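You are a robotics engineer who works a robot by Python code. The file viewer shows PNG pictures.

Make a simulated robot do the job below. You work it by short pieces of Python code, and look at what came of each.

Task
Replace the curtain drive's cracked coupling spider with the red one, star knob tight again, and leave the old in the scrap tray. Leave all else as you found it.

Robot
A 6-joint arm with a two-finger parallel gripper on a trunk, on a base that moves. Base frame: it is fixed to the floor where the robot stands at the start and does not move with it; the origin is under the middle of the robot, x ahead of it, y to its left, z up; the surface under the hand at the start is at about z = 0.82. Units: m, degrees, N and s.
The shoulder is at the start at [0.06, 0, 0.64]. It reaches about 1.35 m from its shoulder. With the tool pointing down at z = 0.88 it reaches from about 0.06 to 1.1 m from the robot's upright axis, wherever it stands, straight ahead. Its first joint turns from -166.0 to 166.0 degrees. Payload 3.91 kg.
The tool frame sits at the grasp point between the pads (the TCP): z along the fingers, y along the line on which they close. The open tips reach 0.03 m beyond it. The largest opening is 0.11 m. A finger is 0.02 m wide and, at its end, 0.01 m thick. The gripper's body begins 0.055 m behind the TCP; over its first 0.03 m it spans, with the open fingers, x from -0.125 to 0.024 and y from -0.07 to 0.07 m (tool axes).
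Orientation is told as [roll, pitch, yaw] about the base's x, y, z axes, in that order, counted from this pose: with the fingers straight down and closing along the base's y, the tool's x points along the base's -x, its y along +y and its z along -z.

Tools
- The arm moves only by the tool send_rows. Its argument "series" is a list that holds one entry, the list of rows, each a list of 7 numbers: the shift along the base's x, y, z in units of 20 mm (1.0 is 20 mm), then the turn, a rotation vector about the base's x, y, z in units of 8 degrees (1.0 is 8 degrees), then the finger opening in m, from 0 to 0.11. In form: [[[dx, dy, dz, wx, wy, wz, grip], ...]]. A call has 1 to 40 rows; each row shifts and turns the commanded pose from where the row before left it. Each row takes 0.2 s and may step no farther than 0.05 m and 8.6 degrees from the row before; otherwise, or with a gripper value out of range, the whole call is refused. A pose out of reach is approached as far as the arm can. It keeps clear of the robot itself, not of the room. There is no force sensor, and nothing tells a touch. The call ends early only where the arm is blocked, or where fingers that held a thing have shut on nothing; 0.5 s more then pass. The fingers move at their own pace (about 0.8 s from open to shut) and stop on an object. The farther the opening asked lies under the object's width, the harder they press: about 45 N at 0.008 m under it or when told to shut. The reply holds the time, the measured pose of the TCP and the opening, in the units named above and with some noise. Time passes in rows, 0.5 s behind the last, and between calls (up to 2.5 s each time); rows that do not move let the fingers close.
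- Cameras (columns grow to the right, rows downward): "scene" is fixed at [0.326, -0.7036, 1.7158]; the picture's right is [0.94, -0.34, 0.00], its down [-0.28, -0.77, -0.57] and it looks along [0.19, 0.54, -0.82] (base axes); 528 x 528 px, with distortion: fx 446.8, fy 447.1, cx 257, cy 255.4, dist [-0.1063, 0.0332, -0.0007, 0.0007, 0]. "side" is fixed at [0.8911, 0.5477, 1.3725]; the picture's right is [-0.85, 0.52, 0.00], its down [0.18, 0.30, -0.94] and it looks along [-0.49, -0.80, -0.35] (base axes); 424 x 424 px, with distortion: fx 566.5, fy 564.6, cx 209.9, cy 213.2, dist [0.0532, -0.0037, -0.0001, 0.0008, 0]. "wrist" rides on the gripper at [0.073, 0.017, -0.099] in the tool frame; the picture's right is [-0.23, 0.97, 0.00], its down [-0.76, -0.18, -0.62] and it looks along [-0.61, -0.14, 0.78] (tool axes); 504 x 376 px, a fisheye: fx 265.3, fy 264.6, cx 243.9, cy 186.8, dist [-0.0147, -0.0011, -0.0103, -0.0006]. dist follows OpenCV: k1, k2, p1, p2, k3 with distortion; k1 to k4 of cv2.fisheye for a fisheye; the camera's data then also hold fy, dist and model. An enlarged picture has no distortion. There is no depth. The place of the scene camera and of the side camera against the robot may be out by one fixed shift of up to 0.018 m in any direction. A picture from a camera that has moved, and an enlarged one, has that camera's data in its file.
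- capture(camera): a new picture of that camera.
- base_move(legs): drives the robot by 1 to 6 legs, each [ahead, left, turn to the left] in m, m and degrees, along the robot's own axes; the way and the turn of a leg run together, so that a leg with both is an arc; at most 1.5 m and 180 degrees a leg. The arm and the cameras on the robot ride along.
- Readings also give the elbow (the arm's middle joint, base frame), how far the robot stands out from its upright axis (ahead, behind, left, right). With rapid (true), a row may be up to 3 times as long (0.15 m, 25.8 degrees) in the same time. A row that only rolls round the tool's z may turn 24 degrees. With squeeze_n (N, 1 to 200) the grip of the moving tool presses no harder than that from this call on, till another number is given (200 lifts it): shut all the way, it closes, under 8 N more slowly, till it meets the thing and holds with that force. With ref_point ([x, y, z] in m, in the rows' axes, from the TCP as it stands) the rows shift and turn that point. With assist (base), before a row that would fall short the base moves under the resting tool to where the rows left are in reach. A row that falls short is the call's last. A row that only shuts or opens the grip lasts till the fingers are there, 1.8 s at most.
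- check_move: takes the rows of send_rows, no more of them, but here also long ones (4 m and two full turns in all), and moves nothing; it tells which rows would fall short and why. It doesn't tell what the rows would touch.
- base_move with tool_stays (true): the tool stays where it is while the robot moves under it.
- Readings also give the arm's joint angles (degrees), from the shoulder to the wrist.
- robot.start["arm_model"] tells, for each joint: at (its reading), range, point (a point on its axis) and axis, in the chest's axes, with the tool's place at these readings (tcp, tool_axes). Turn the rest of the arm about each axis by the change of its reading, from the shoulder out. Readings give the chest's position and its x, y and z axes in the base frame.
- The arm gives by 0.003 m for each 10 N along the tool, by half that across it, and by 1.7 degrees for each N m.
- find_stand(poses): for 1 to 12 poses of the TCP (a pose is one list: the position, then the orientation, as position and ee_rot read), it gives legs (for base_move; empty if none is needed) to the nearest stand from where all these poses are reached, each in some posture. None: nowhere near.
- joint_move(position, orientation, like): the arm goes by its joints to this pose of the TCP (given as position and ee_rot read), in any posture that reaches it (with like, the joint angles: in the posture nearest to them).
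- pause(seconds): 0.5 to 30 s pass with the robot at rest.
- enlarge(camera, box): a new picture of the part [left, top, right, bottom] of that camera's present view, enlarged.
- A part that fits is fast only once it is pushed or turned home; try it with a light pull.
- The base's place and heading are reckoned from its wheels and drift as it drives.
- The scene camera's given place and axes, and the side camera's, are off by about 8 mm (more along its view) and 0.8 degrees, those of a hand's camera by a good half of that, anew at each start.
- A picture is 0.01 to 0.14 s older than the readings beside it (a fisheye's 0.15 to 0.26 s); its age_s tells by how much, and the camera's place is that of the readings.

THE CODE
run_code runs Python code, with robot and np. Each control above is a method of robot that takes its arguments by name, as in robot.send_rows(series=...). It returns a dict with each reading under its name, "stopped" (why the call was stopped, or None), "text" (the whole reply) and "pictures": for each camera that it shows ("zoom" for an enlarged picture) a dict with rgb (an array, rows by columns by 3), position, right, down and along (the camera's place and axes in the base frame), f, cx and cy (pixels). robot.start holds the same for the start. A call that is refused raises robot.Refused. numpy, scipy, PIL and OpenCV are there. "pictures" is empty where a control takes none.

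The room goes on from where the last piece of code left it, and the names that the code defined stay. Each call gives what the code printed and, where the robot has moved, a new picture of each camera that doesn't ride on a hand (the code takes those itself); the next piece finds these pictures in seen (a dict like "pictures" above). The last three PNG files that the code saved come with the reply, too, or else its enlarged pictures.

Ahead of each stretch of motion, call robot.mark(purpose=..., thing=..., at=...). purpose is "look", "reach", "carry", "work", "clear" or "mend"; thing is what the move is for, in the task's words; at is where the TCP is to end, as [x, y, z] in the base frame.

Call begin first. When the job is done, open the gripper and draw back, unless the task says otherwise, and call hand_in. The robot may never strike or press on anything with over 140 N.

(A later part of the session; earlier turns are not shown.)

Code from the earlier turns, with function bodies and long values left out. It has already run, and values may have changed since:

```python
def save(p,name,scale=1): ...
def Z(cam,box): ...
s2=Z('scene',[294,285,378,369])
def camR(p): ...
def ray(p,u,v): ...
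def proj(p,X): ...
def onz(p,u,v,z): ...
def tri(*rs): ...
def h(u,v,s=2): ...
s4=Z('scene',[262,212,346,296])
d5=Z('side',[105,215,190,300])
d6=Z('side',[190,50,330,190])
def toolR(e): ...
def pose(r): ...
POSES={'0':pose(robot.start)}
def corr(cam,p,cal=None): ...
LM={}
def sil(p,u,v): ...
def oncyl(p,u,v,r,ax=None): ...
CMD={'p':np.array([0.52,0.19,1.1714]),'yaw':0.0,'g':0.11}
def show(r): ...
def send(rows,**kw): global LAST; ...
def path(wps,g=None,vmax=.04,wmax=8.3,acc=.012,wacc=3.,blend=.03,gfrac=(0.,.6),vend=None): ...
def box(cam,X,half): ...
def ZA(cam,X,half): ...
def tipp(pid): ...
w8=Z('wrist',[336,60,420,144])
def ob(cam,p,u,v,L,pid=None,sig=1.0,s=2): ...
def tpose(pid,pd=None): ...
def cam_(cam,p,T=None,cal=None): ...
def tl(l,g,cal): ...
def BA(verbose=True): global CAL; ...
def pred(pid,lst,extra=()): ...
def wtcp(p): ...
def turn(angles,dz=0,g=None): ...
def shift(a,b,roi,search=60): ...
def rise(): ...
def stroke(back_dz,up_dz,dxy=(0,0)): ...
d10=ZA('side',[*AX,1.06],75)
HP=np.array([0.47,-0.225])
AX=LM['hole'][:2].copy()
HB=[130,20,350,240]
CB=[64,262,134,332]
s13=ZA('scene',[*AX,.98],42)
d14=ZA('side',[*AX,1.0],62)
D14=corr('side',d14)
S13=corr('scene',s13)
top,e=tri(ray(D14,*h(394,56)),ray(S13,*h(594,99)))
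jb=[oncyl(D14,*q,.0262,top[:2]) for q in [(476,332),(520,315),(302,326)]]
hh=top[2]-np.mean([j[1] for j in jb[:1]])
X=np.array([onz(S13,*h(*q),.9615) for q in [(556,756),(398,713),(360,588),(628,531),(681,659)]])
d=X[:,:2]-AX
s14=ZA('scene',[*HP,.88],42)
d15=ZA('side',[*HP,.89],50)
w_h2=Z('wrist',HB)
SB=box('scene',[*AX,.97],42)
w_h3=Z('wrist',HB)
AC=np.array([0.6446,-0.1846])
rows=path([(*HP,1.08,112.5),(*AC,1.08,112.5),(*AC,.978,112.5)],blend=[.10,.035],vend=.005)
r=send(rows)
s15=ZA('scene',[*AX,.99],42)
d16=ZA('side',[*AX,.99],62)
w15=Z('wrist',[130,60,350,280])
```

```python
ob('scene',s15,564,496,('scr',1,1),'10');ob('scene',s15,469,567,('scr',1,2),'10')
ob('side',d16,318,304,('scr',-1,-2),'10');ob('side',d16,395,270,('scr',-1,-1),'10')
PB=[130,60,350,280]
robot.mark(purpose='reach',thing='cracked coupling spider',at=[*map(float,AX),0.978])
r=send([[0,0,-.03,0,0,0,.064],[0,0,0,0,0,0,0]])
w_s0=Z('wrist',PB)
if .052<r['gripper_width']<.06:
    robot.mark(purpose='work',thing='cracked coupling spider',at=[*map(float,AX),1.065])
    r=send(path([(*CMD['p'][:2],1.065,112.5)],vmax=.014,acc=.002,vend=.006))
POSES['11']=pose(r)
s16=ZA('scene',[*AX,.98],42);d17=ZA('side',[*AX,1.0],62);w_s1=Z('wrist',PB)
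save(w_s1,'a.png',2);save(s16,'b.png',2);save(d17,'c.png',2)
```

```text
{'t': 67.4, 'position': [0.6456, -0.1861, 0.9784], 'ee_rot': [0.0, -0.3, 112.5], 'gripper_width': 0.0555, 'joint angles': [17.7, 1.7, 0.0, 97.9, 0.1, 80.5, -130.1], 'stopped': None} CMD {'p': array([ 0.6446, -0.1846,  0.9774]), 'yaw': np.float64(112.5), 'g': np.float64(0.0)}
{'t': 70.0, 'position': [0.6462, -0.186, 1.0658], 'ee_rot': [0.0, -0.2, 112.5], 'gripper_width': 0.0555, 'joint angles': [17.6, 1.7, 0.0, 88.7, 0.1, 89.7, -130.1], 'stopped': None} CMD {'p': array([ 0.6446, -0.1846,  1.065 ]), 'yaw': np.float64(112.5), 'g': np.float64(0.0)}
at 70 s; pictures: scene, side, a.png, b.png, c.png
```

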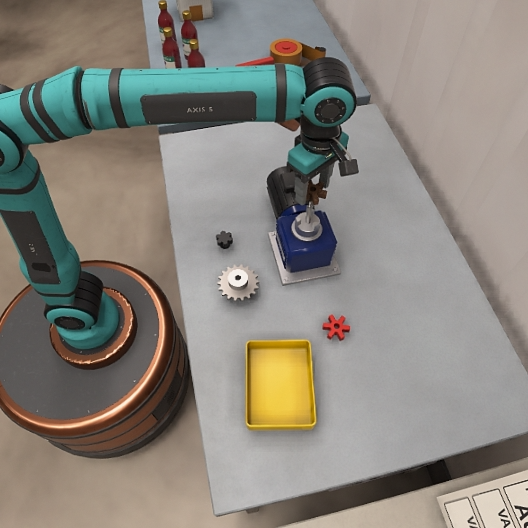

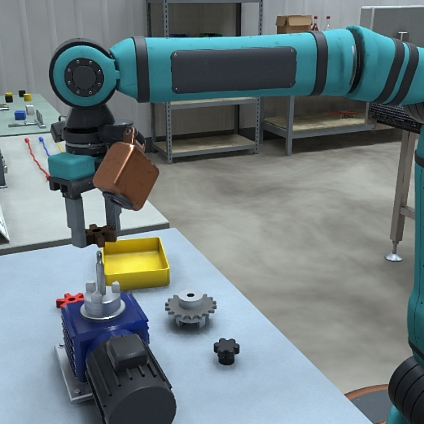

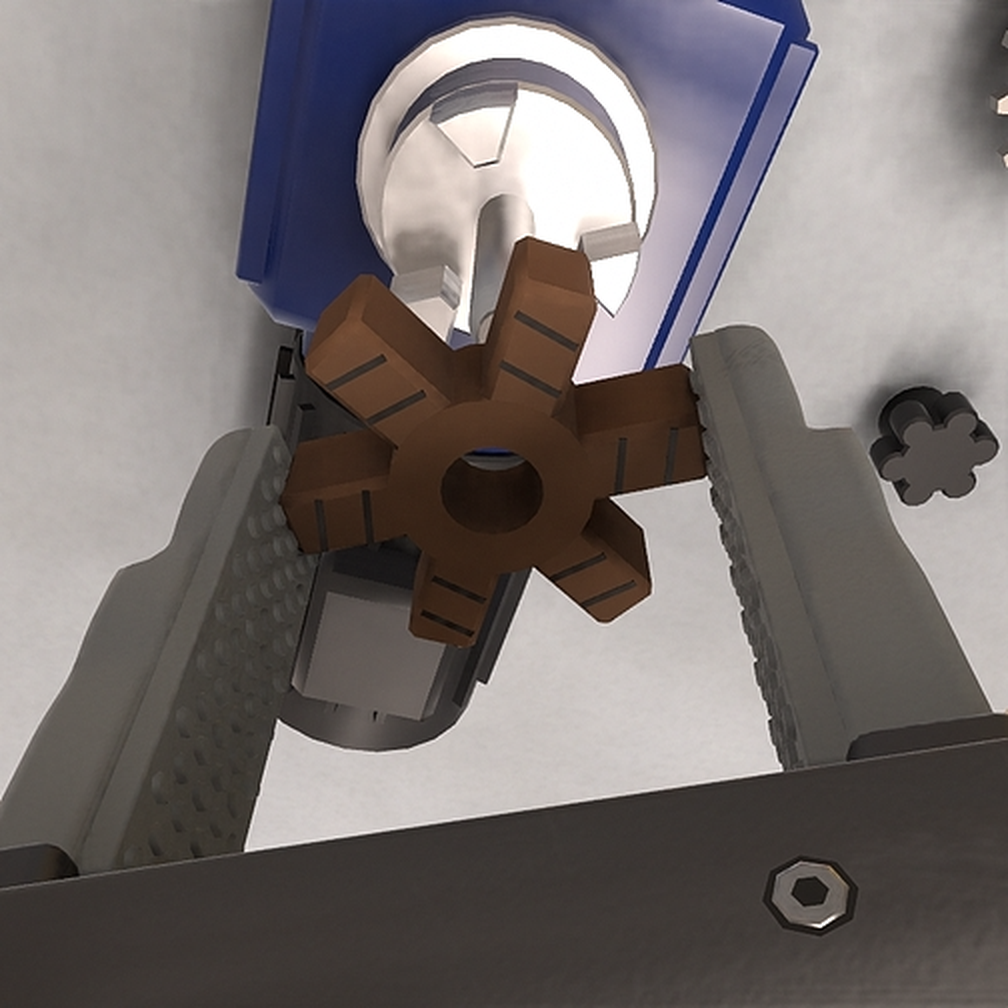

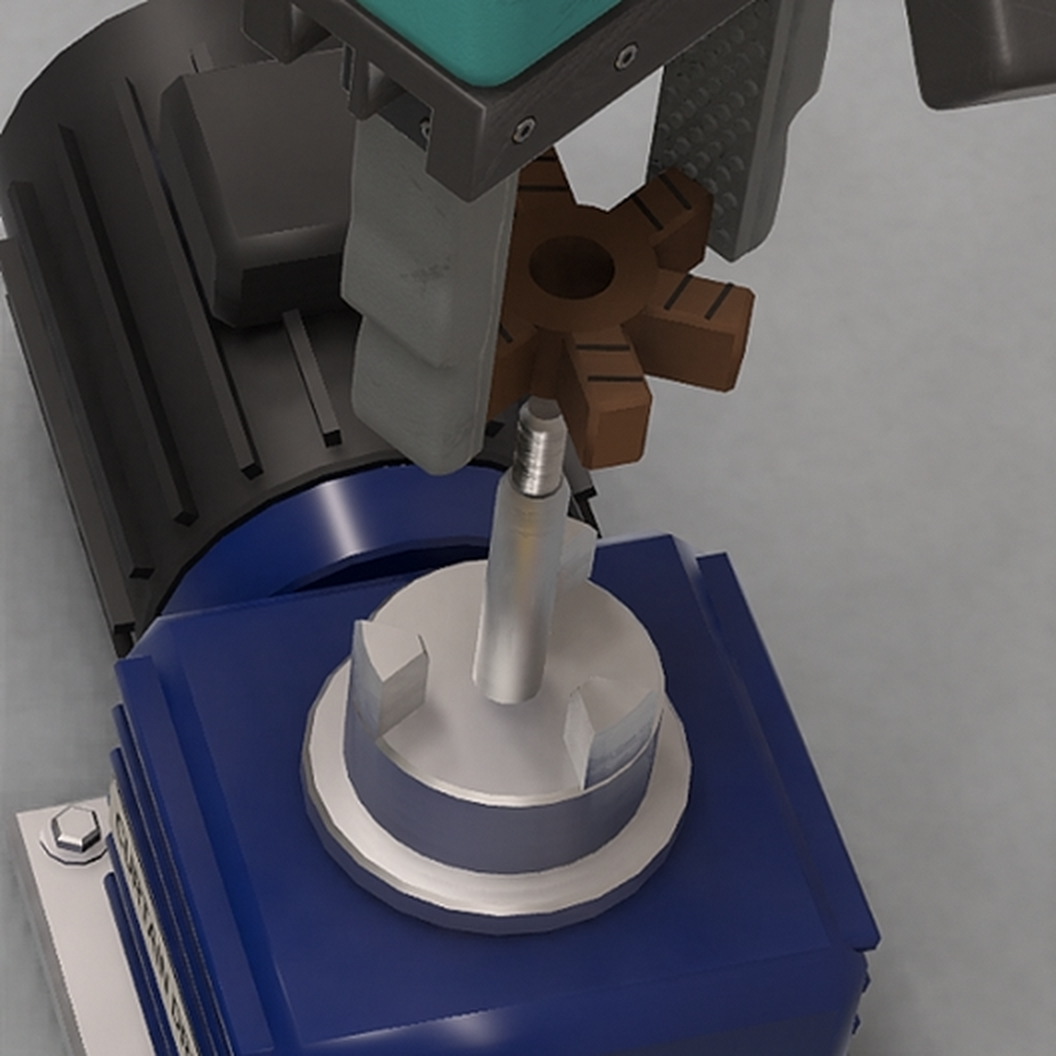

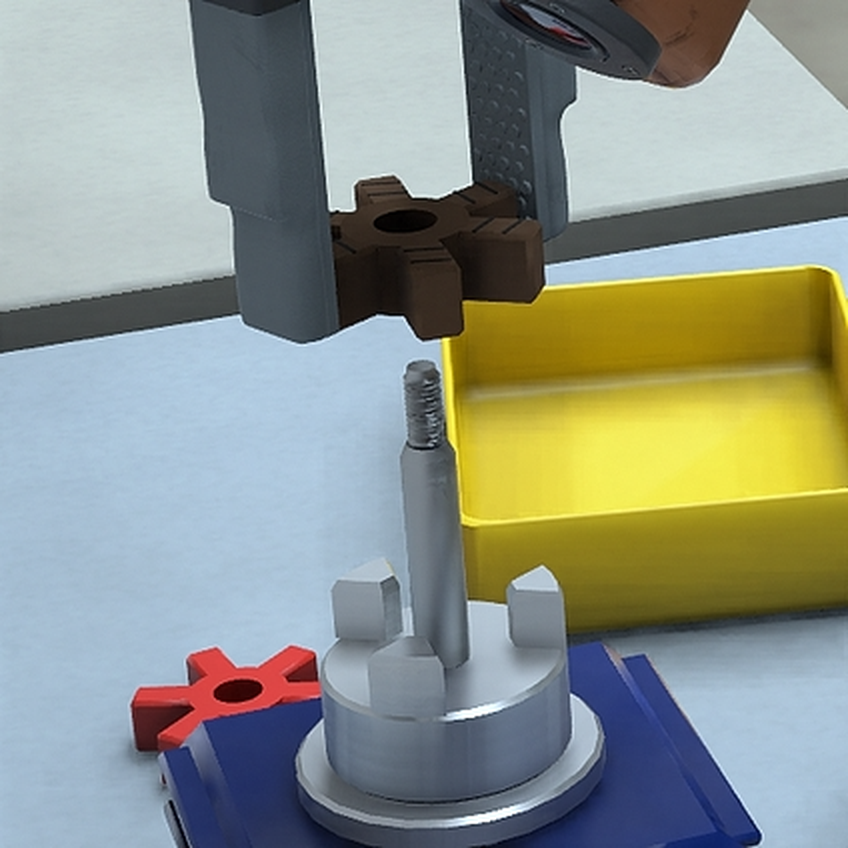

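```python
s_spup=s16;d_spup=d17; c_bare=Z('side',CB)
sc=corr('scene',robot.start['pictures']['scene'])
rim,e=tri(ray(sc,248,341),ray(corr('side',d5),*h(634,530)));print('rim',rim,e)
TC=np.array([onz(sc,*q,rim[2]) for q in [(246,340),(311,339),(317,428),(246,429)]]);TP=TC.mean(0)[:2];print(TC,TP)
robot.mark(purpose='carry',thing='cracked coupling spider',at=[*map(float,TP),0.856])
rows=path([(*TP,1.065,118),(*TP,.862,120)],blend=.12,vend=.008)+[[0,0,-.15,0,0,0,0],[0,0,-.1,0,0,0,0],[0,0,-.05,0,0,0,0]]
print(len(rows),robot.check_move(series=[rows])['text'])
r=send(rows)
POSES['12']=pose(r)
s17=ZA('scene',[*TP,.85],55);d18=ZA('side',[*TP,.88],50);w_s2=Z('wrist',PB)
save(w_s2,'a.png',2);save(s17,'b.png',2);save(d18,'c.png',2)
pred('12',[('scene',s17),('side',d18)])
```

```text
rim [ 0.4449 -0.3638  0.861 ] [0.0009, 0.0009]
[[ 0.4426 -0.3608  0.861 ]
 [ 0.5659 -0.4038  0.861 ]
 [ 0.5068 -0.5679  0.861 ]
 [ 0.3853 -0.5252  0.861 ]] [ 0.4752 -0.4644]
20 every row is in reach
{'t': 74.4, 'position': [0.4773, -0.4644, 0.8573], 'ee_rot': [0.2, -0.2, 120.0], 'gripper_width': 0.0555, 'joint angles': [48.1, 4.9, 0.0, 107.1, -0.1, 68.0, -168.0], 'stopped': None} CMD {'p': array([ 0.4752, -0.4644,  0.856 ]), 'yaw': np.float64(120.0), 'g': np.float64(0.0)}
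scene {('tip', -1, -1): (583, 429), ('tip', -1, 1): (418, 629), ('tip', 1, -1): (655, 487), ('tip', 1, 1): (491, 690), ('scr', -1, -2): (608, 160), ('scr', -1, -1): (544, 236), ('scr', -1, 1): (380, 427), ('scr', -1, 2): (311, 509), ('scr', 1, -2): (800, 307), ('scr', 1, -1): (736, 386), ('scr', 1, 1): (574, 586), ('scr', 1, 2): (505, 672)}
side {('tip', -1, -1): (399, 672), ('tip', -1, 1): (530, 585), ('tip', 1, -1): (334, 655), ('tip', 1, 1): (467, 569), ('scr', -1, -2): (377, 356), ('scr', -1, -1): (430, 325), ('scr', -1, 1): (552, 255), ('scr', -1, 2): (600, 228), ('scr', 1, -2): (217, 319), ('scr', 1, -1): (271, 290), ('scr', 1, 1): (396, 222), ('scr', 1, 2): (445, 196)}
at 74 s; pictures: scene, side, a.png, b.png, c.png
```

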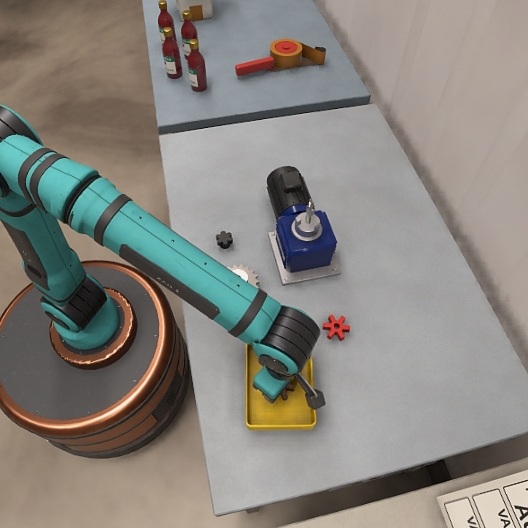

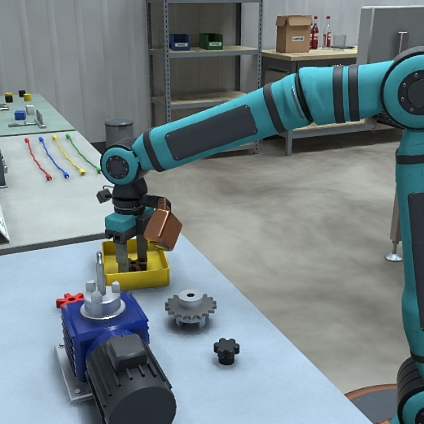

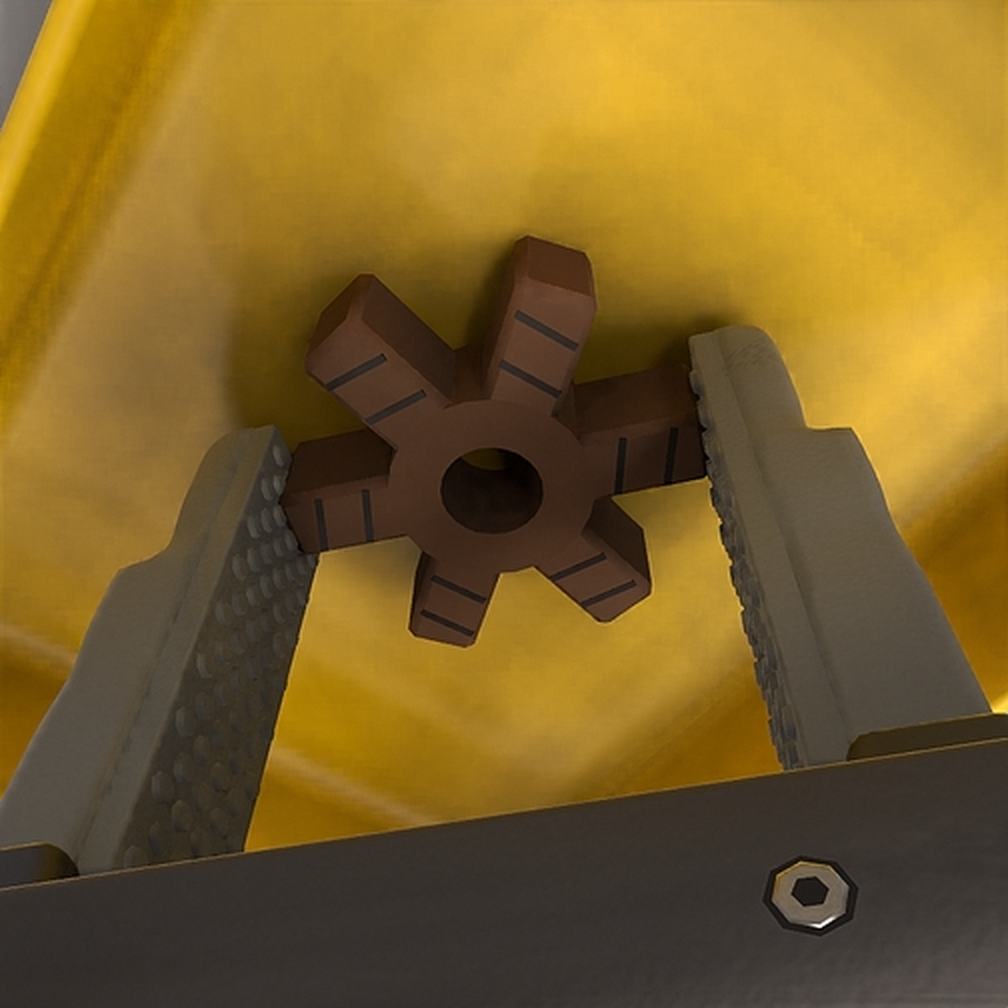

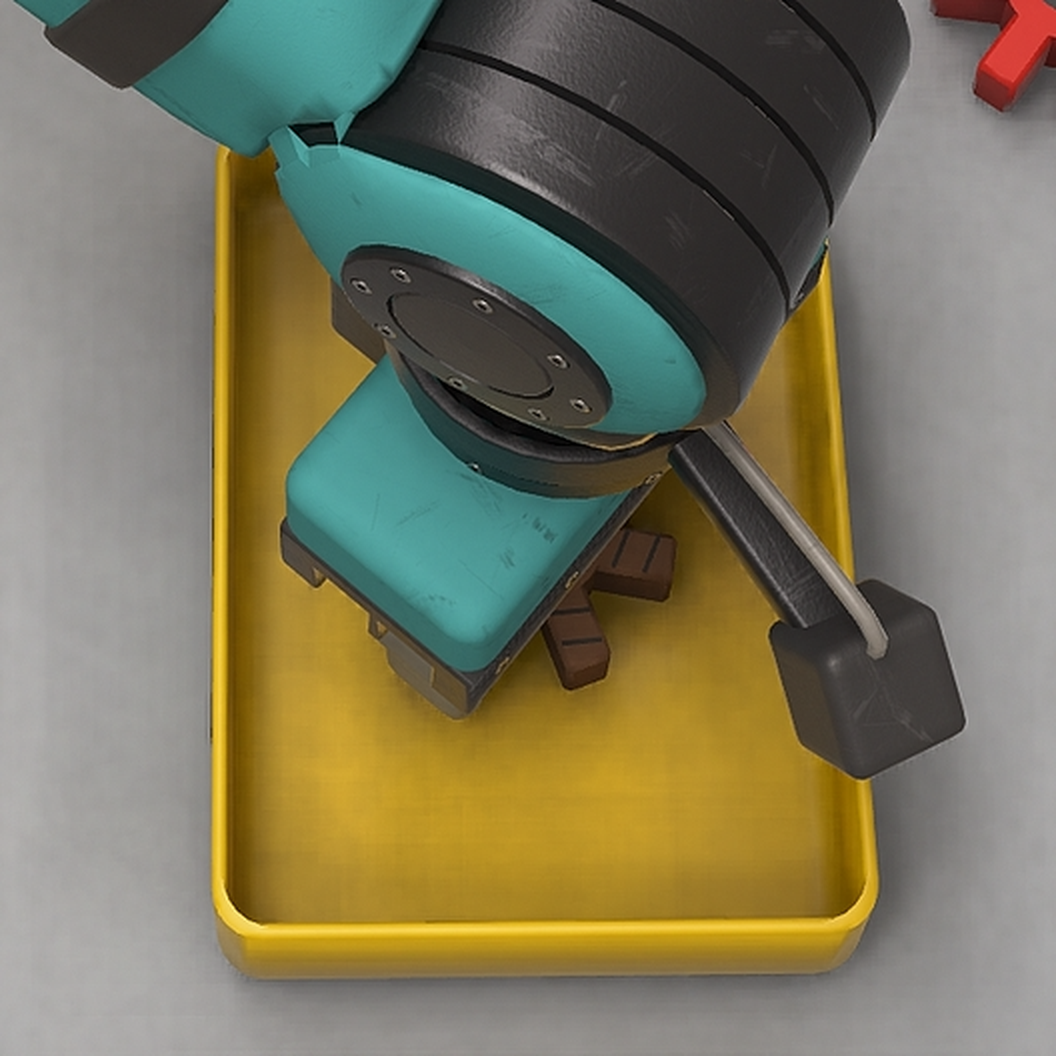

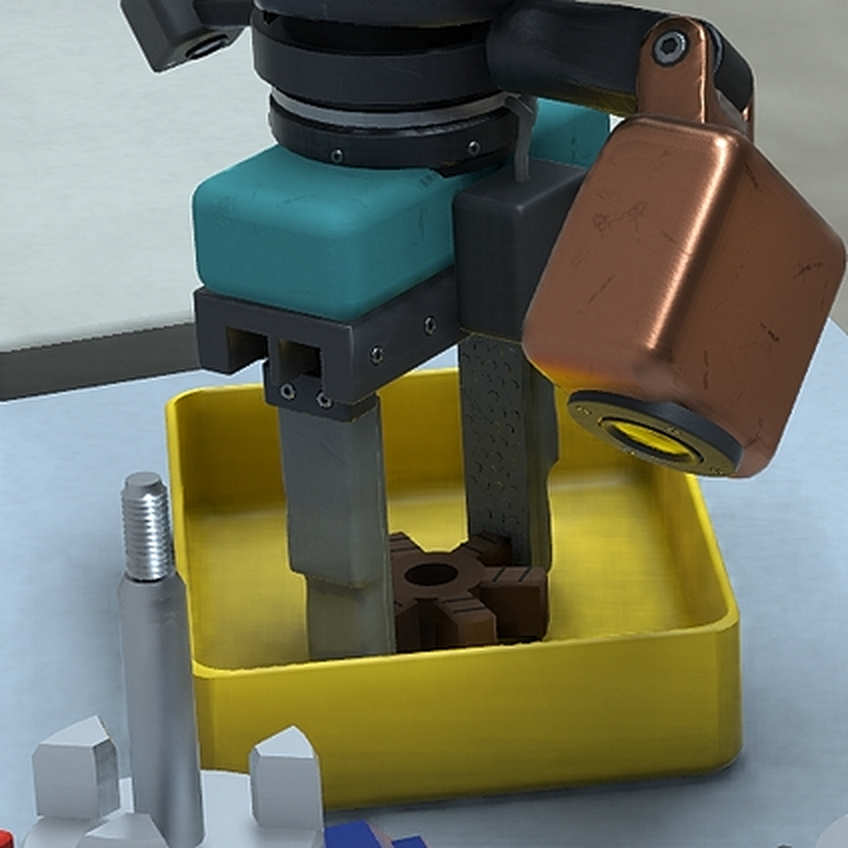

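```python
ob('side',d18,377,355,('scr',-1,-2),'12');ob('side',d18,430,325,('scr',-1,-1),'12')
ob('scene',s17,572,579,('scr',1,1),'12',1.5);ob('scene',s17,503,665,('scr',1,2),'12',1.5)
ob('scene',s16,626,57,('scr',1,1),'11');ob('scene',s16,524,129,('scr',1,2),'11')
BA()
S2=corr('scene',s2);rz=LM['red'][2]
def armang(C,pairs,z,c):
    out=[]
    for a,b in pairs:
        m=(onz(C,*h(*a),z)+onz(C,*h(*b),z))/2; out.append(np.degrees(np.arctan2(m[1]-c[1],m[0]-c[0]))%60)
    return np.array(out)
a=armang(S2,[((436,383),(480,369)),((596,383),(636,405)),((693,508),(692,552)),((629,644),(586,664)),((457,643),(419,622)),((368,513),(372,470))],rz,LM['red']);print(a,a.mean())
W8=cam_('wrist',w8,tpose('1'))
a=armang(W8,[((406,449),(453,429)),((571,440),(595,469)),((595,587),(569,629)),((466,717),(422,734)),((314,720),(288,696)),((277,593),(300,551))],rz,LM['red']);print(a,a.mean())
S4=corr('scene',s4)
print('gearbox front',onz(S4,*h(356,767),.828),onz(S4,*h(852,670),.828))
T=tpose('12');D18=corr('side',d18)
# lens centre seen in two different poses by the side camera
def toolray(C,T,u,v):
    o,d=ray(C,u,v); return T[1].T@(o-T[0]),T[1].T@d
print('lens',tri(toolray(D18,T,*h(655,433)),toolray(corr('side',d10),tpose('5'),*h(800,192)),toolray(corr('side',robot.start['pictures']['side']),tpose('1'),180,154)))
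print('box centre',tri(toolray(D18,T,*h(685,295)),toolray(corr('side',d6),tpose('0'),*h(325,420)),toolray(sc,tpose('1'),256,154)))
```

```text
cost 42.08192560968283
scene [0.0207 0.0044 0.0173] [ 1.1738  0.2463 -0.3099]
side [-0.0052  0.0128  0.0042] [ 0.1625  0.1734 -0.0265]
wrist [ 0.0044 -0.0015  0.0022] [ 0.2346 -0.0217  0.0022]
tool [ 0.03    0.0098  0.0234  0.0252  0.0458 -0.0638]
b++ [ 0.7112 -0.1282  0.8336] [0.0006 0.0006 0.0006]
b+- [ 0.6944 -0.2568  0.8337] [0.0005 0.0006 0.0006]
b-+ [ 0.5964 -0.1132  0.8336] [0.0005 0.0005 0.0006]
b-- [ 0.5796 -0.2416  0.8336] [0.0005 0.0005 0.0006]
hole [ 0.6453 -0.1849  0.9999] [0.0004 0.0005 0.0005]
knob [ 0.6452 -0.1848  1.0296] [0.0004 0.0004 0.0005]
knobT [ 0.4796 -0.0953  0.8491] [0.0006 0.0006 0.0006]
red [ 0.6349 -0.3873  0.8358] [0.0006 0.0006 0.0007]
stud [ 0.6452 -0.185   1.0145] [0.0004 0.0005 0.0005]
tc [ 0.2868 -0.6381  0.8194] [0.001  0.001  0.0012]
tc2 [0.4166 0.3445 0.8194] [0.0011 0.0023 0.0013]
pose 0 [ 0.0006 -0.0015  0.0004] [-0.0143 -0.0863 -0.1273] 0.001
pose 1 [ 0.0001 -0.0004 -0.0007] [0.0369 0.0167 0.1674] 0.0012
pose 10 [-0.0002  0.0004 -0.0002] [-0.0337 -0.01   -0.0915] -0.0
pose 11 [-0.0002  0.0002  0.    ] [-0.026   0.0044 -0.0234] -0.0
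pose 12 [-0.      0.0002 -0.0001] [-0.0195 -0.0031 -0.0215] -0.0
pose 2 [ 0.0002  0.0009 -0.0002] [ 0.064  -0.0114  0.1065] 0.0005
pose 5 [ 0.0002 -0.0002  0.0005] [ 0.0462  0.0087 -0.0033] 0.0
pose 6 [ 0.     -0.0006 -0.0004] [ 0.0584  0.0022 -0.0094] 0.0
pose 7 [-0.0016  0.001  -0.0003] [ 0.0048  0.0344 -0.0322] 0.0006
pose 9 [0.0008 0.0001 0.0011] [ 0.0105  0.0082 -0.0459] 0.0
  res wrist knob 0 [-4.8682  1.6991]
  res wrist red 0 [ 1.5373 -0.296 ]
  res wrist ('tip', -1, 1) 0 [-0.6251 -4.5165]
[31.6161 32.2628 32.4187 31.6832 31.6052 32.4986] 32.01411536931953
[32.3054 33.6737 32.1393 31.902  31.0842 32.9637] 32.344740370162924
gearbox front [ 0.5948 -0.2283  0.828 ] [ 0.6885 -0.2404  0.828 ]
lens (array([-0.1103, -0.0598, -0.0677]), [0.0002, 0.0002, 0.0001])
box centre (array([-0.105 , -0.0387, -0.092 ]), [0.0006, 0.0011, 0.0012])
at 74 s; pictures: none, as the robot has not moved
```

```python
AX=LM['hole'][:2].copy(); RP=LM['red'][:2].copy()
robot.mark(purpose='clear',thing='cracked coupling spider',at=[*map(float,TP),0.856])
r=send([[0,0,0,0,0,0,.074]])
RC=RP-[.0012,-.0002]
robot.mark(purpose='reach',thing='red coupling spider',at=[*map(float,RP),0.853])
rows=path([(*TP,.935,120),(*RC,.935,62.2),(*RC,.8535,62.2)],blend=[.04,.04],vend=.005)
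print(len(rows),robot.check_move(series=[rows])['text'])
r=send(rows)
POSES['13']=pose(r)
s18=ZA('scene',[*RP,.86],42);d19=ZA('side',[*RP,.88],50);w_r0=Z('wrist',PB)
save(w_r0,'a.png',2);save(s18,'b.png',2);save(d19,'c.png',2)
pred('13',[('scene',s18),('side',d19),('wrist',w_r0)],['red'])
```

```text
{'t': 74.9, 'position': [0.4764, -0.465, 0.8568], 'ee_rot': [0.2, -0.3, 120.0], 'gripper_width': 0.0738, 'joint angles': [48.2, 5.0, 0.0, 107.1, -0.1, 68.1, -168.1], 'stopped': None} CMD {'p': array([ 0.4752, -0.4644,  0.856 ]), 'yaw': np.float64(120.0), 'g': np.float64(0.074)}
16 every row is in reach
{'t': 78.5, 'position': [0.6346, -0.3878, 0.8534], 'ee_rot': [0.0, 0.1, 62.3], 'gripper_width': 0.0738, 'joint angles': [34.0, 11.3, 0.0, 99.4, 0.0, 69.0, -96.4], 'stopped': None} CMD {'p': array([ 0.6337, -0.3871,  0.8535]), 'yaw': np.float64(62.2), 'g': np.float64(0.074)}
scene {('tip', -1, -1): (714, 593), ('tip', -1, 1): (284, 541), ('tip', 1, -1): (712, 698), ('tip', 1, 1): (278, 644), ('scr', -1, -2): (874, 273), ('scr', -1, -1): (743, 258), ('scr', -1, 1): (427, 221), ('scr', -1, 2): (297, 206), ('scr', 1, -2): (874, 539), ('scr', 1, -1): (739, 523), ('scr', 1, 1): (413, 484), ('scr', 1, 2): (280, 468), 'red': (506, 585)}
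side {('tip', -1, -1): (272, 686), ('tip', -1, 1): (613, 676), ('tip', 1, -1): (290, 641), ('tip', 1, 1): (624, 631), ('scr', -1, -2): (171, 329), ('scr', -1, -1): (271, 326), ('scr', -1, 1): (514, 319), ('scr', -1, 2): (613, 317), ('scr', 1, -2): (218, 234), ('scr', 1, -1): (314, 232), ('scr', 1, 1): (547, 225), ('scr', 1, 2): (642, 223), 'red': (445, 611)}
wrist {('tip', -1, -1): (273, 546), ('tip', -1, 1): (766, 451), ('tip', 1, -1): (220, 436), ('tip', 1, 1): (753, 323), ('scr', 1, 1): (808, 892), 'red': (493, 496)}
at 78 s; pictures: scene, side, a.png, b.png, c.png
```

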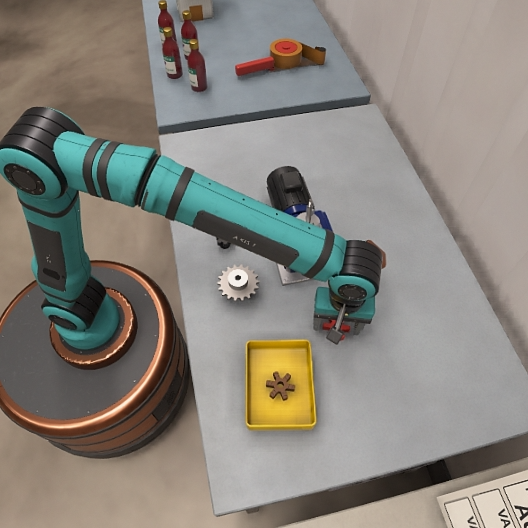

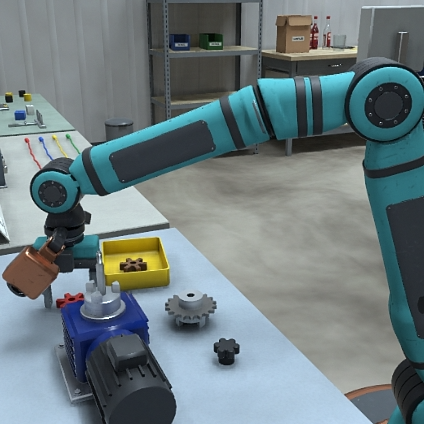

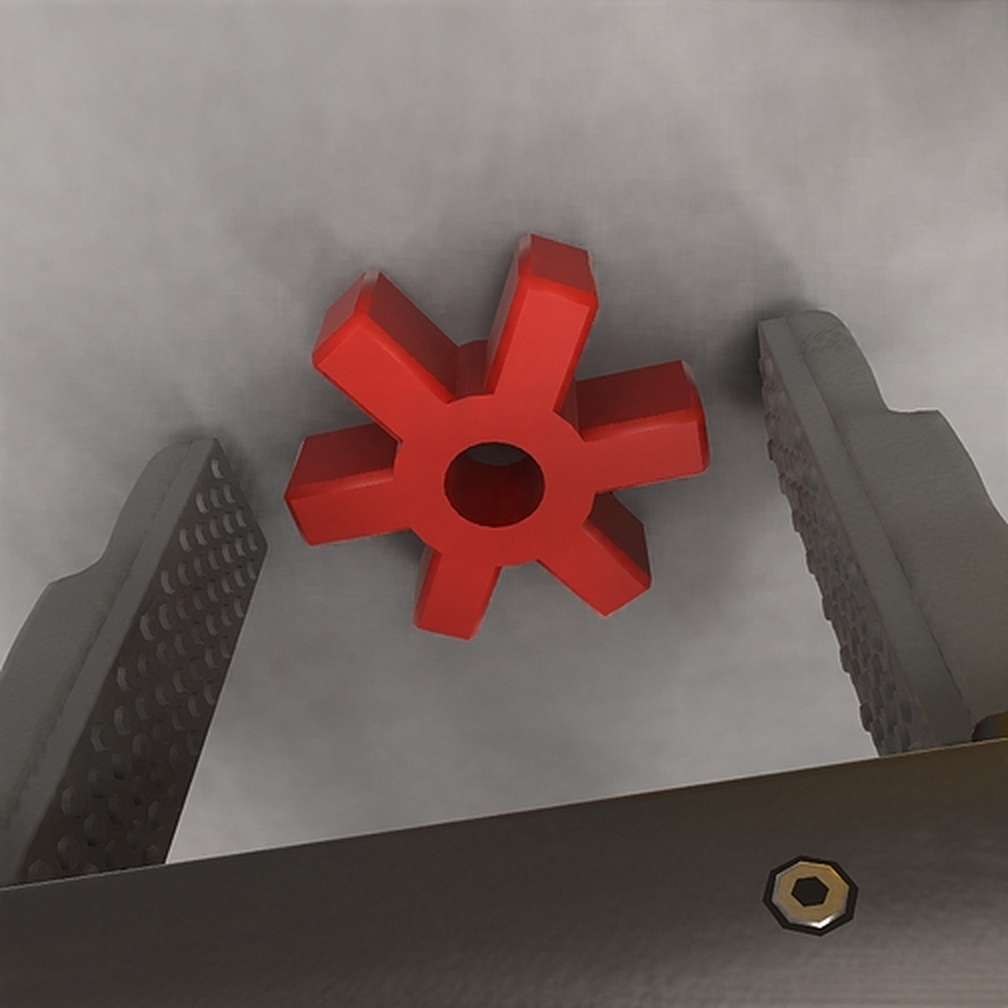

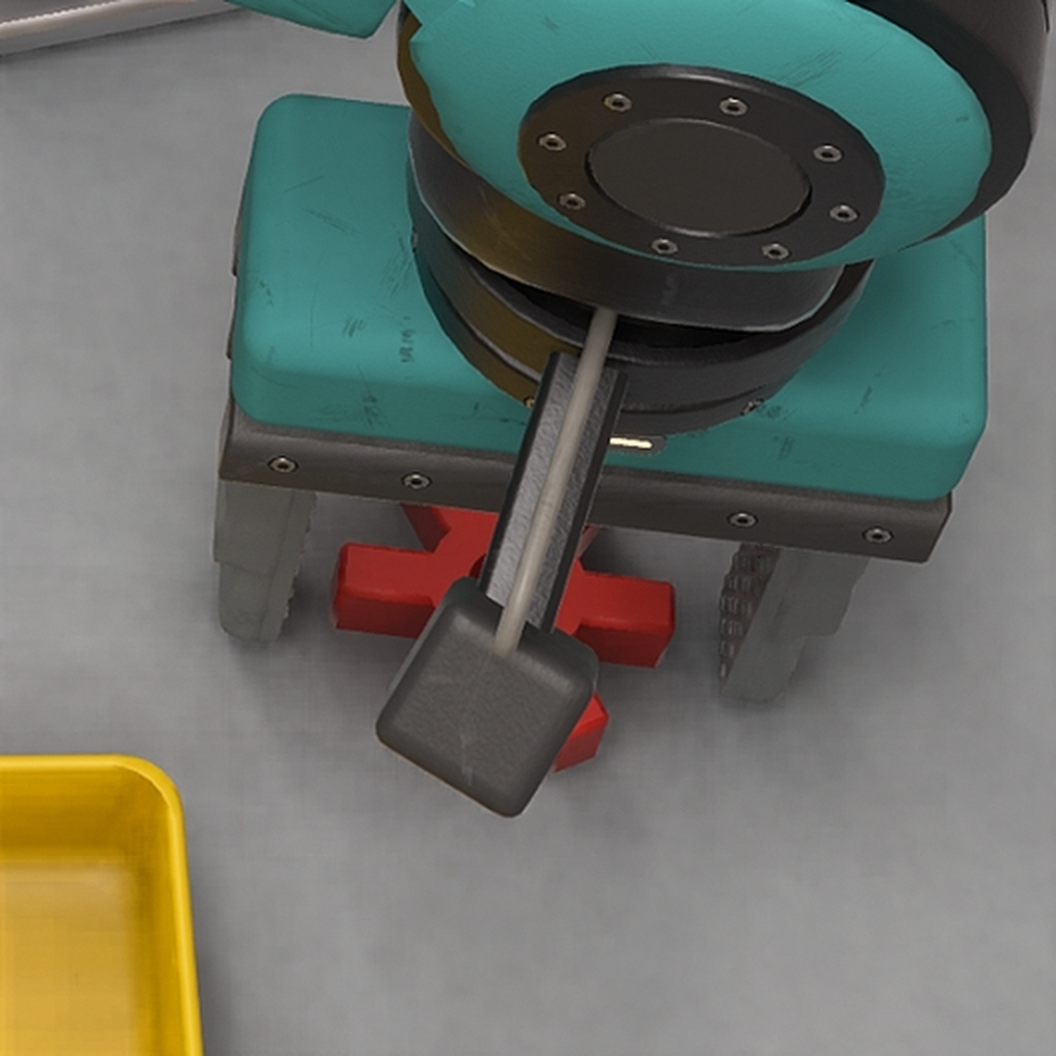

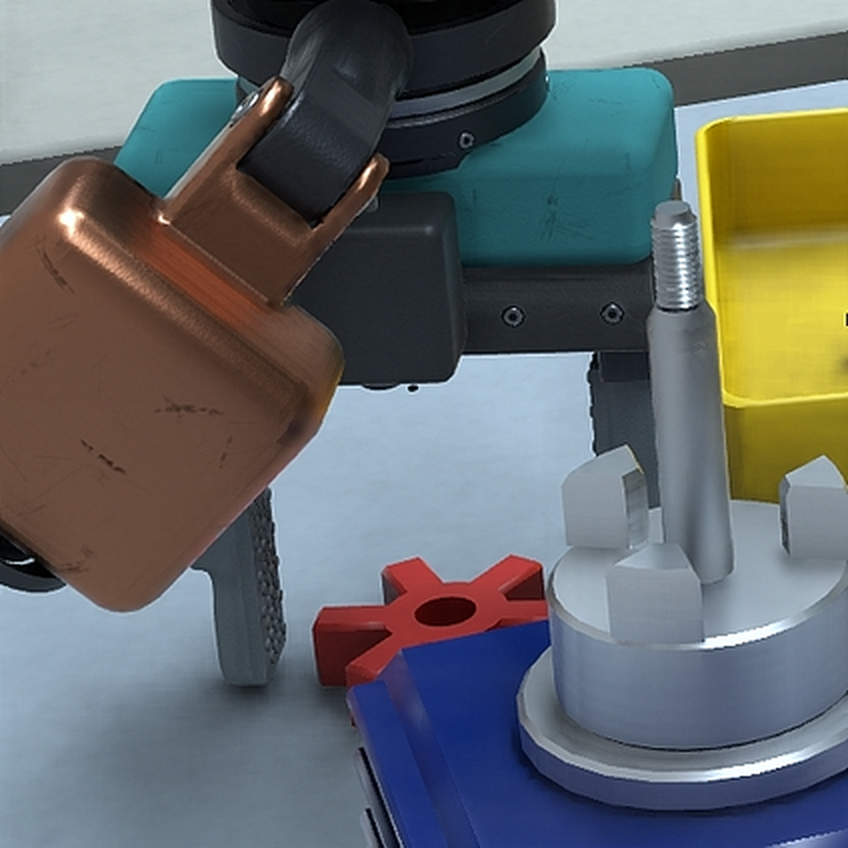

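```python
for (u,v),k in zip([(877,536),(741,520),(416,481),(283,465)],[-2,-1,1,2]): ob('scene',s18,u,v,('scr',1,k),'13')
ob('side',d19,513,316,('scr',-1,1),'13');ob('side',d19,612,313,('scr',-1,2),'13');ob('wrist',w_r0,494.5,485,'red','13')
robot.mark(purpose='reach',thing='red coupling spider',at=[*map(float,RP),0.853])
r=send([[0,0,-.03,0,0,0,.062],[0,0,0,0,0,0,0]])
w_r1=Z('wrist',PB)
if .052<r['gripper_width']<.06:
    AC=np.array([0.6443,-0.1843])
    robot.mark(purpose='carry',thing='red coupling spider',at=[*map(float,AX),0.978])
    rows=path([(*RC,1.08,62.2),(*AC,1.08,52.5),(*AC,1.054,52.5)],blend=[.11,.026],vend=.005,acc=.009)
    print(len(rows),robot.check_move(series=[rows])['text'])
    r=send(rows)
POSES['14']=pose(r)
s19=ZA('scene',[*AX,1.03],42);d20=ZA('side',[*AX,1.0],45);w_r2=Z('wrist',PB)
save(w_r2,'a.png',2);save(s19,'b.png',2);save(d20,'c.png',2)
pred('14',[('scene',s19),('side',d20),('wrist',w_r2)],['stud'])
```

```text
{'t': 79.7, 'position': [0.636, -0.3875, 0.8538], 'ee_rot': [0.3, 0.0, 62.4], 'gripper_width': 0.0556, 'joint angles': [34.0, 11.4, 0.0, 99.3, 0.0, 69.3, -96.4], 'stopped': None} CMD {'p': array([ 0.6337, -0.3871,  0.8529]), 'yaw': np.float64(62.2), 'g': np.float64(0.0)}
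17 every row is in reach
{'t': 83.6, 'position': [0.6456, -0.1835, 1.0554], 'ee_rot': [-0.1, 0.0, 52.6], 'gripper_width': 0.0556, 'joint angles': [17.6, 1.4, 0.0, 90.1, 0.0, 88.3, -70.1], 'stopped': None} CMD {'p': array([ 0.6443, -0.1843,  1.054 ]), 'yaw': np.float64(52.5), 'g': np.float64(0.0)}
scene {('tip', -1, -1): (708, 550), ('tip', -1, 1): (371, 473), ('tip', 1, -1): (681, 639), ('tip', 1, 1): (340, 561), ('scr', -1, -2): (926, 83), ('scr', -1, -1): (787, 54), ('scr', 1, -2): (860, 307), ('scr', 1, -1): (718, 276), ('scr', 1, 1): (376, 201), ('scr', 1, 2): (238, 171), 'stud': (519, 608)}
side {('tip', -1, -1): (221, 300), ('tip', -1, 1): (576, 317), ('tip', 1, -1): (262, 250), ('tip', 1, 1): (609, 265), 'stud': (421, 343)}
wrist {('tip', -1, -1): (330, 535), ('tip', -1, 1): (701, 463), ('tip', 1, -1): (282, 423), ('tip', 1, 1): (683, 338), ('scr', 1, 1): (808, 892), 'stud': (490, 398)}
at 84 s; pictures: scene, side, a.png, b.png, c.png
```

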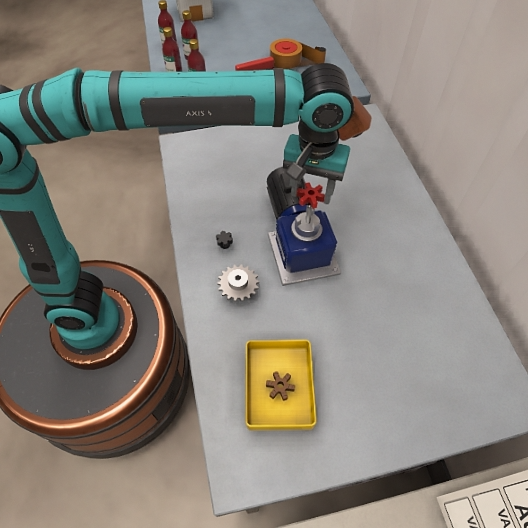

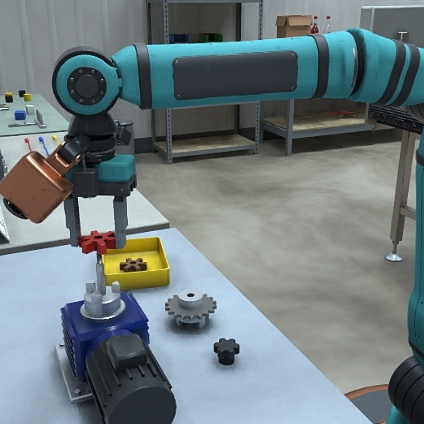

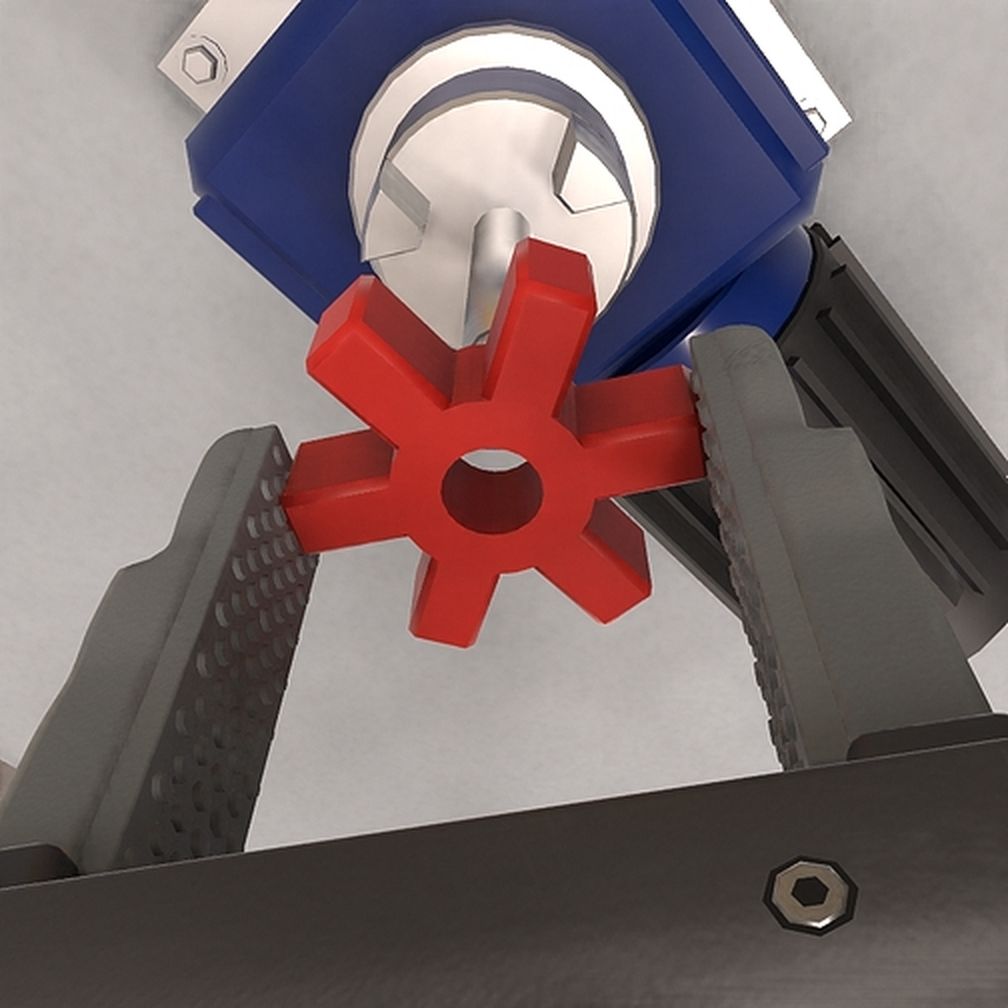

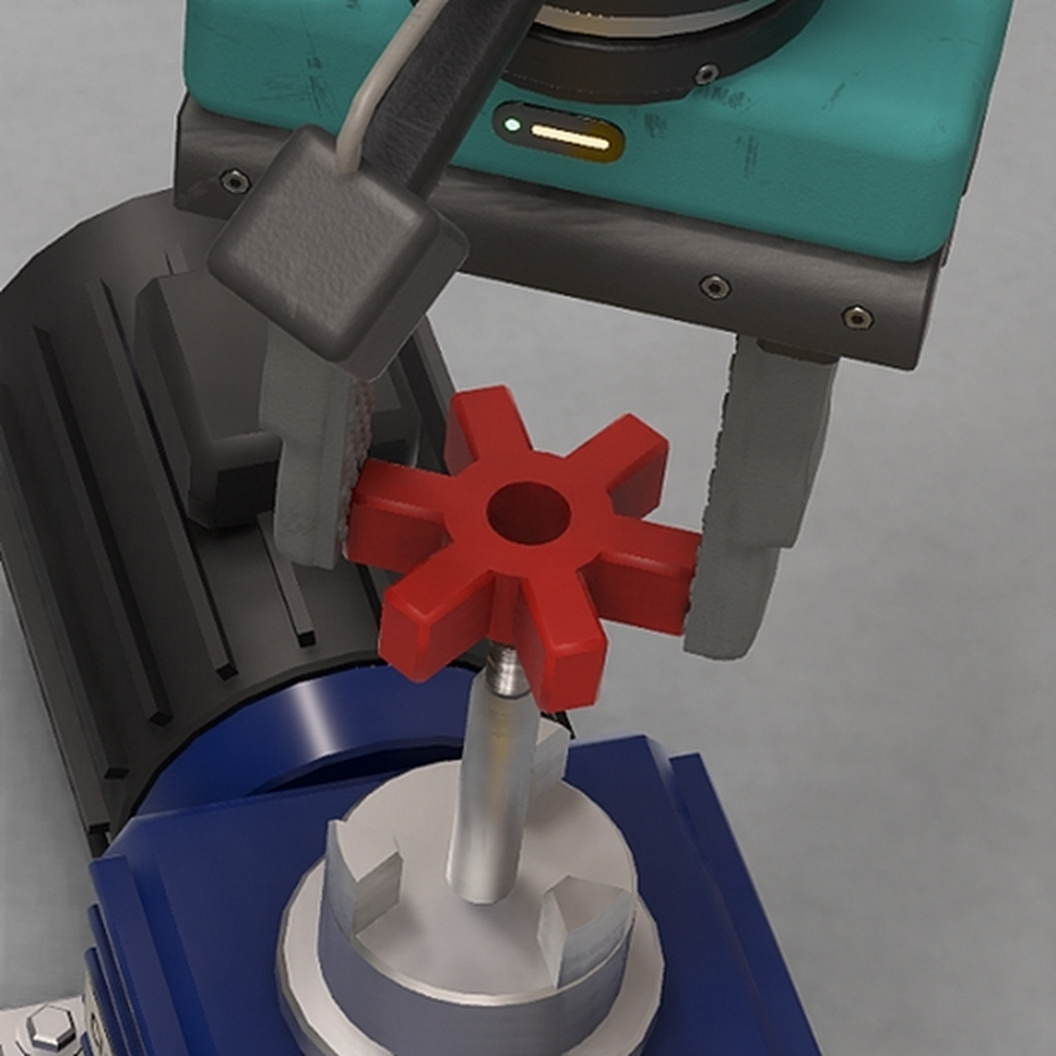

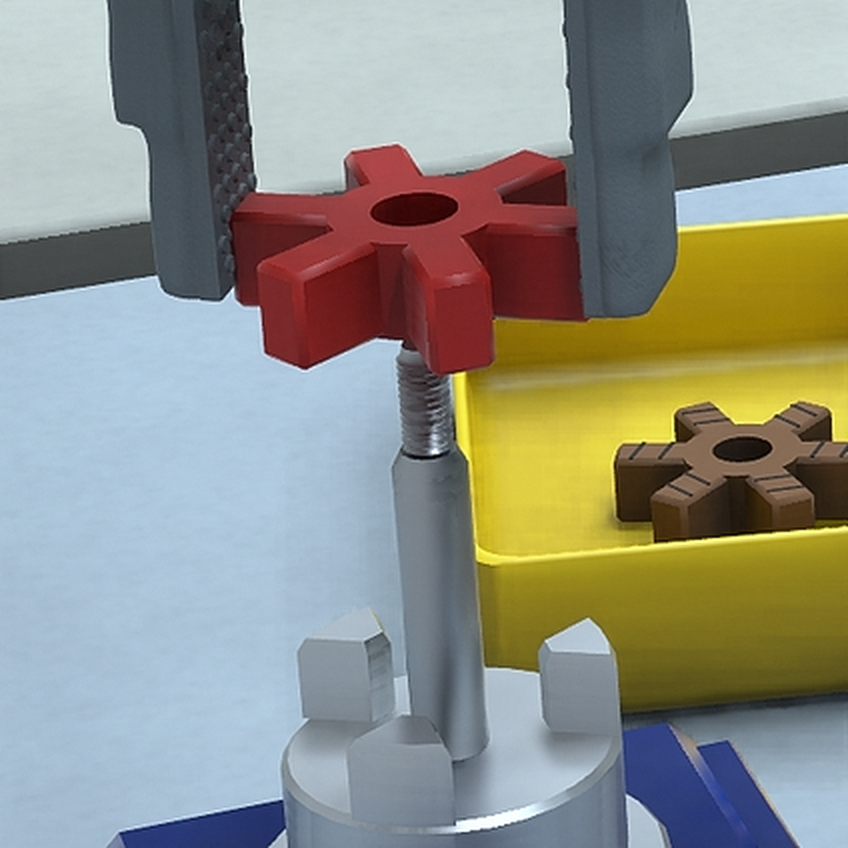

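```python
S19=corr('scene',s19);D20=corr('side',d20)
c,e=tri(ray(S19,*h(529,513)),ray(D20,*h(414.5,209)));print('bore',c,e,'stud',LM['stud'],'off',c[:2]-LM['stud'][:2])
a=armang(S19,[((459,393),(507,386)),((629,415),(666,439)),((603,639),(553,649)),((422,613),(387,590))],c[2],c);print(a,a.mean())
a=armang(D20,[((350,151),(399,146)),((524,151),(562,162)),((482,272),(432,277)),((300,273),(262,260))],c[2],c);print(a,a.mean())
# lower jaws: outer bottom corners in the scene picture
print([oncyl(S19,*q,.0262) for q in [(560,986),(628,930),(355,934)]],[oncyl(D20,*q,.0262) for q in [(351,810),(455,820)]])
c2,e=tri(ray(corr('scene',s_spup),*h(572.5,267.5)),ray(corr('side',d_spup),*h(405.5,221)));print('old when lifted',c2,e)
a=armang(corr('scene',s_spup),[((676,168),(712,192)),((648,394),(597,403))],c2[2],c2);print(a)
```

```text
bore [ 0.6447 -0.1848  1.0371] [0.0, 0.0] stud [ 0.6452 -0.185   1.0145] off [-0.0005  0.0003]
[22.0446 22.0543 22.2669 21.5634] 21.98232911260465
[22.7516 20.9156 22.6727 22.8207] 22.290145851571346
[(-82.8, 0.9437), (-32.3, 0.9362), (-169.0, 0.9455)] [(33.3, 0.9456), (70.3, 0.945)]
old when lifted [ 0.646  -0.1858  1.0479] [0.0, 0.0]
[21.9409 22.4252]
at 84 s; pictures: none, as the robot has not moved
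```

```python
robot.mark(purpose='carry',thing='red coupling spider',at=[*map(float,AX),0.978])
AC=AC+[.0004,-.0002]
rows=path([(*AC,1.050,52.7),(*AC,.995,52.7)],blend=.002,vmax=.008,acc=.003,vend=.003)
r=send(rows)
s20=Z('scene',SB);d21=Z('side',CB);w_r3=Z('wrist',PB)
save(w_r3,'a.png',2);save(s20,'b.png',2);save(d21,'c.png',2)
print(shift(w_r2,w_r3,(170,150,330,320),15))
```

```text
{'t': 86.0, 'position': [0.646, -0.1852, 0.9953], 'ee_rot': [-0.1, 0.0, 52.6], 'gripper_width': 0.0556, 'joint angles': [17.5, 1.6, 0.0, 96.2, 0.0, 82.1, -70.1], 'stopped': None} CMD {'p': array([ 0.6447, -0.1845,  0.995 ]), 'yaw': np.float64(52.7), 'g': np.float64(0.0)}
(-10, -2, 0.40481165051460266)
at 86 s; pictures: scene, side, a.png, b.png, c.png
```

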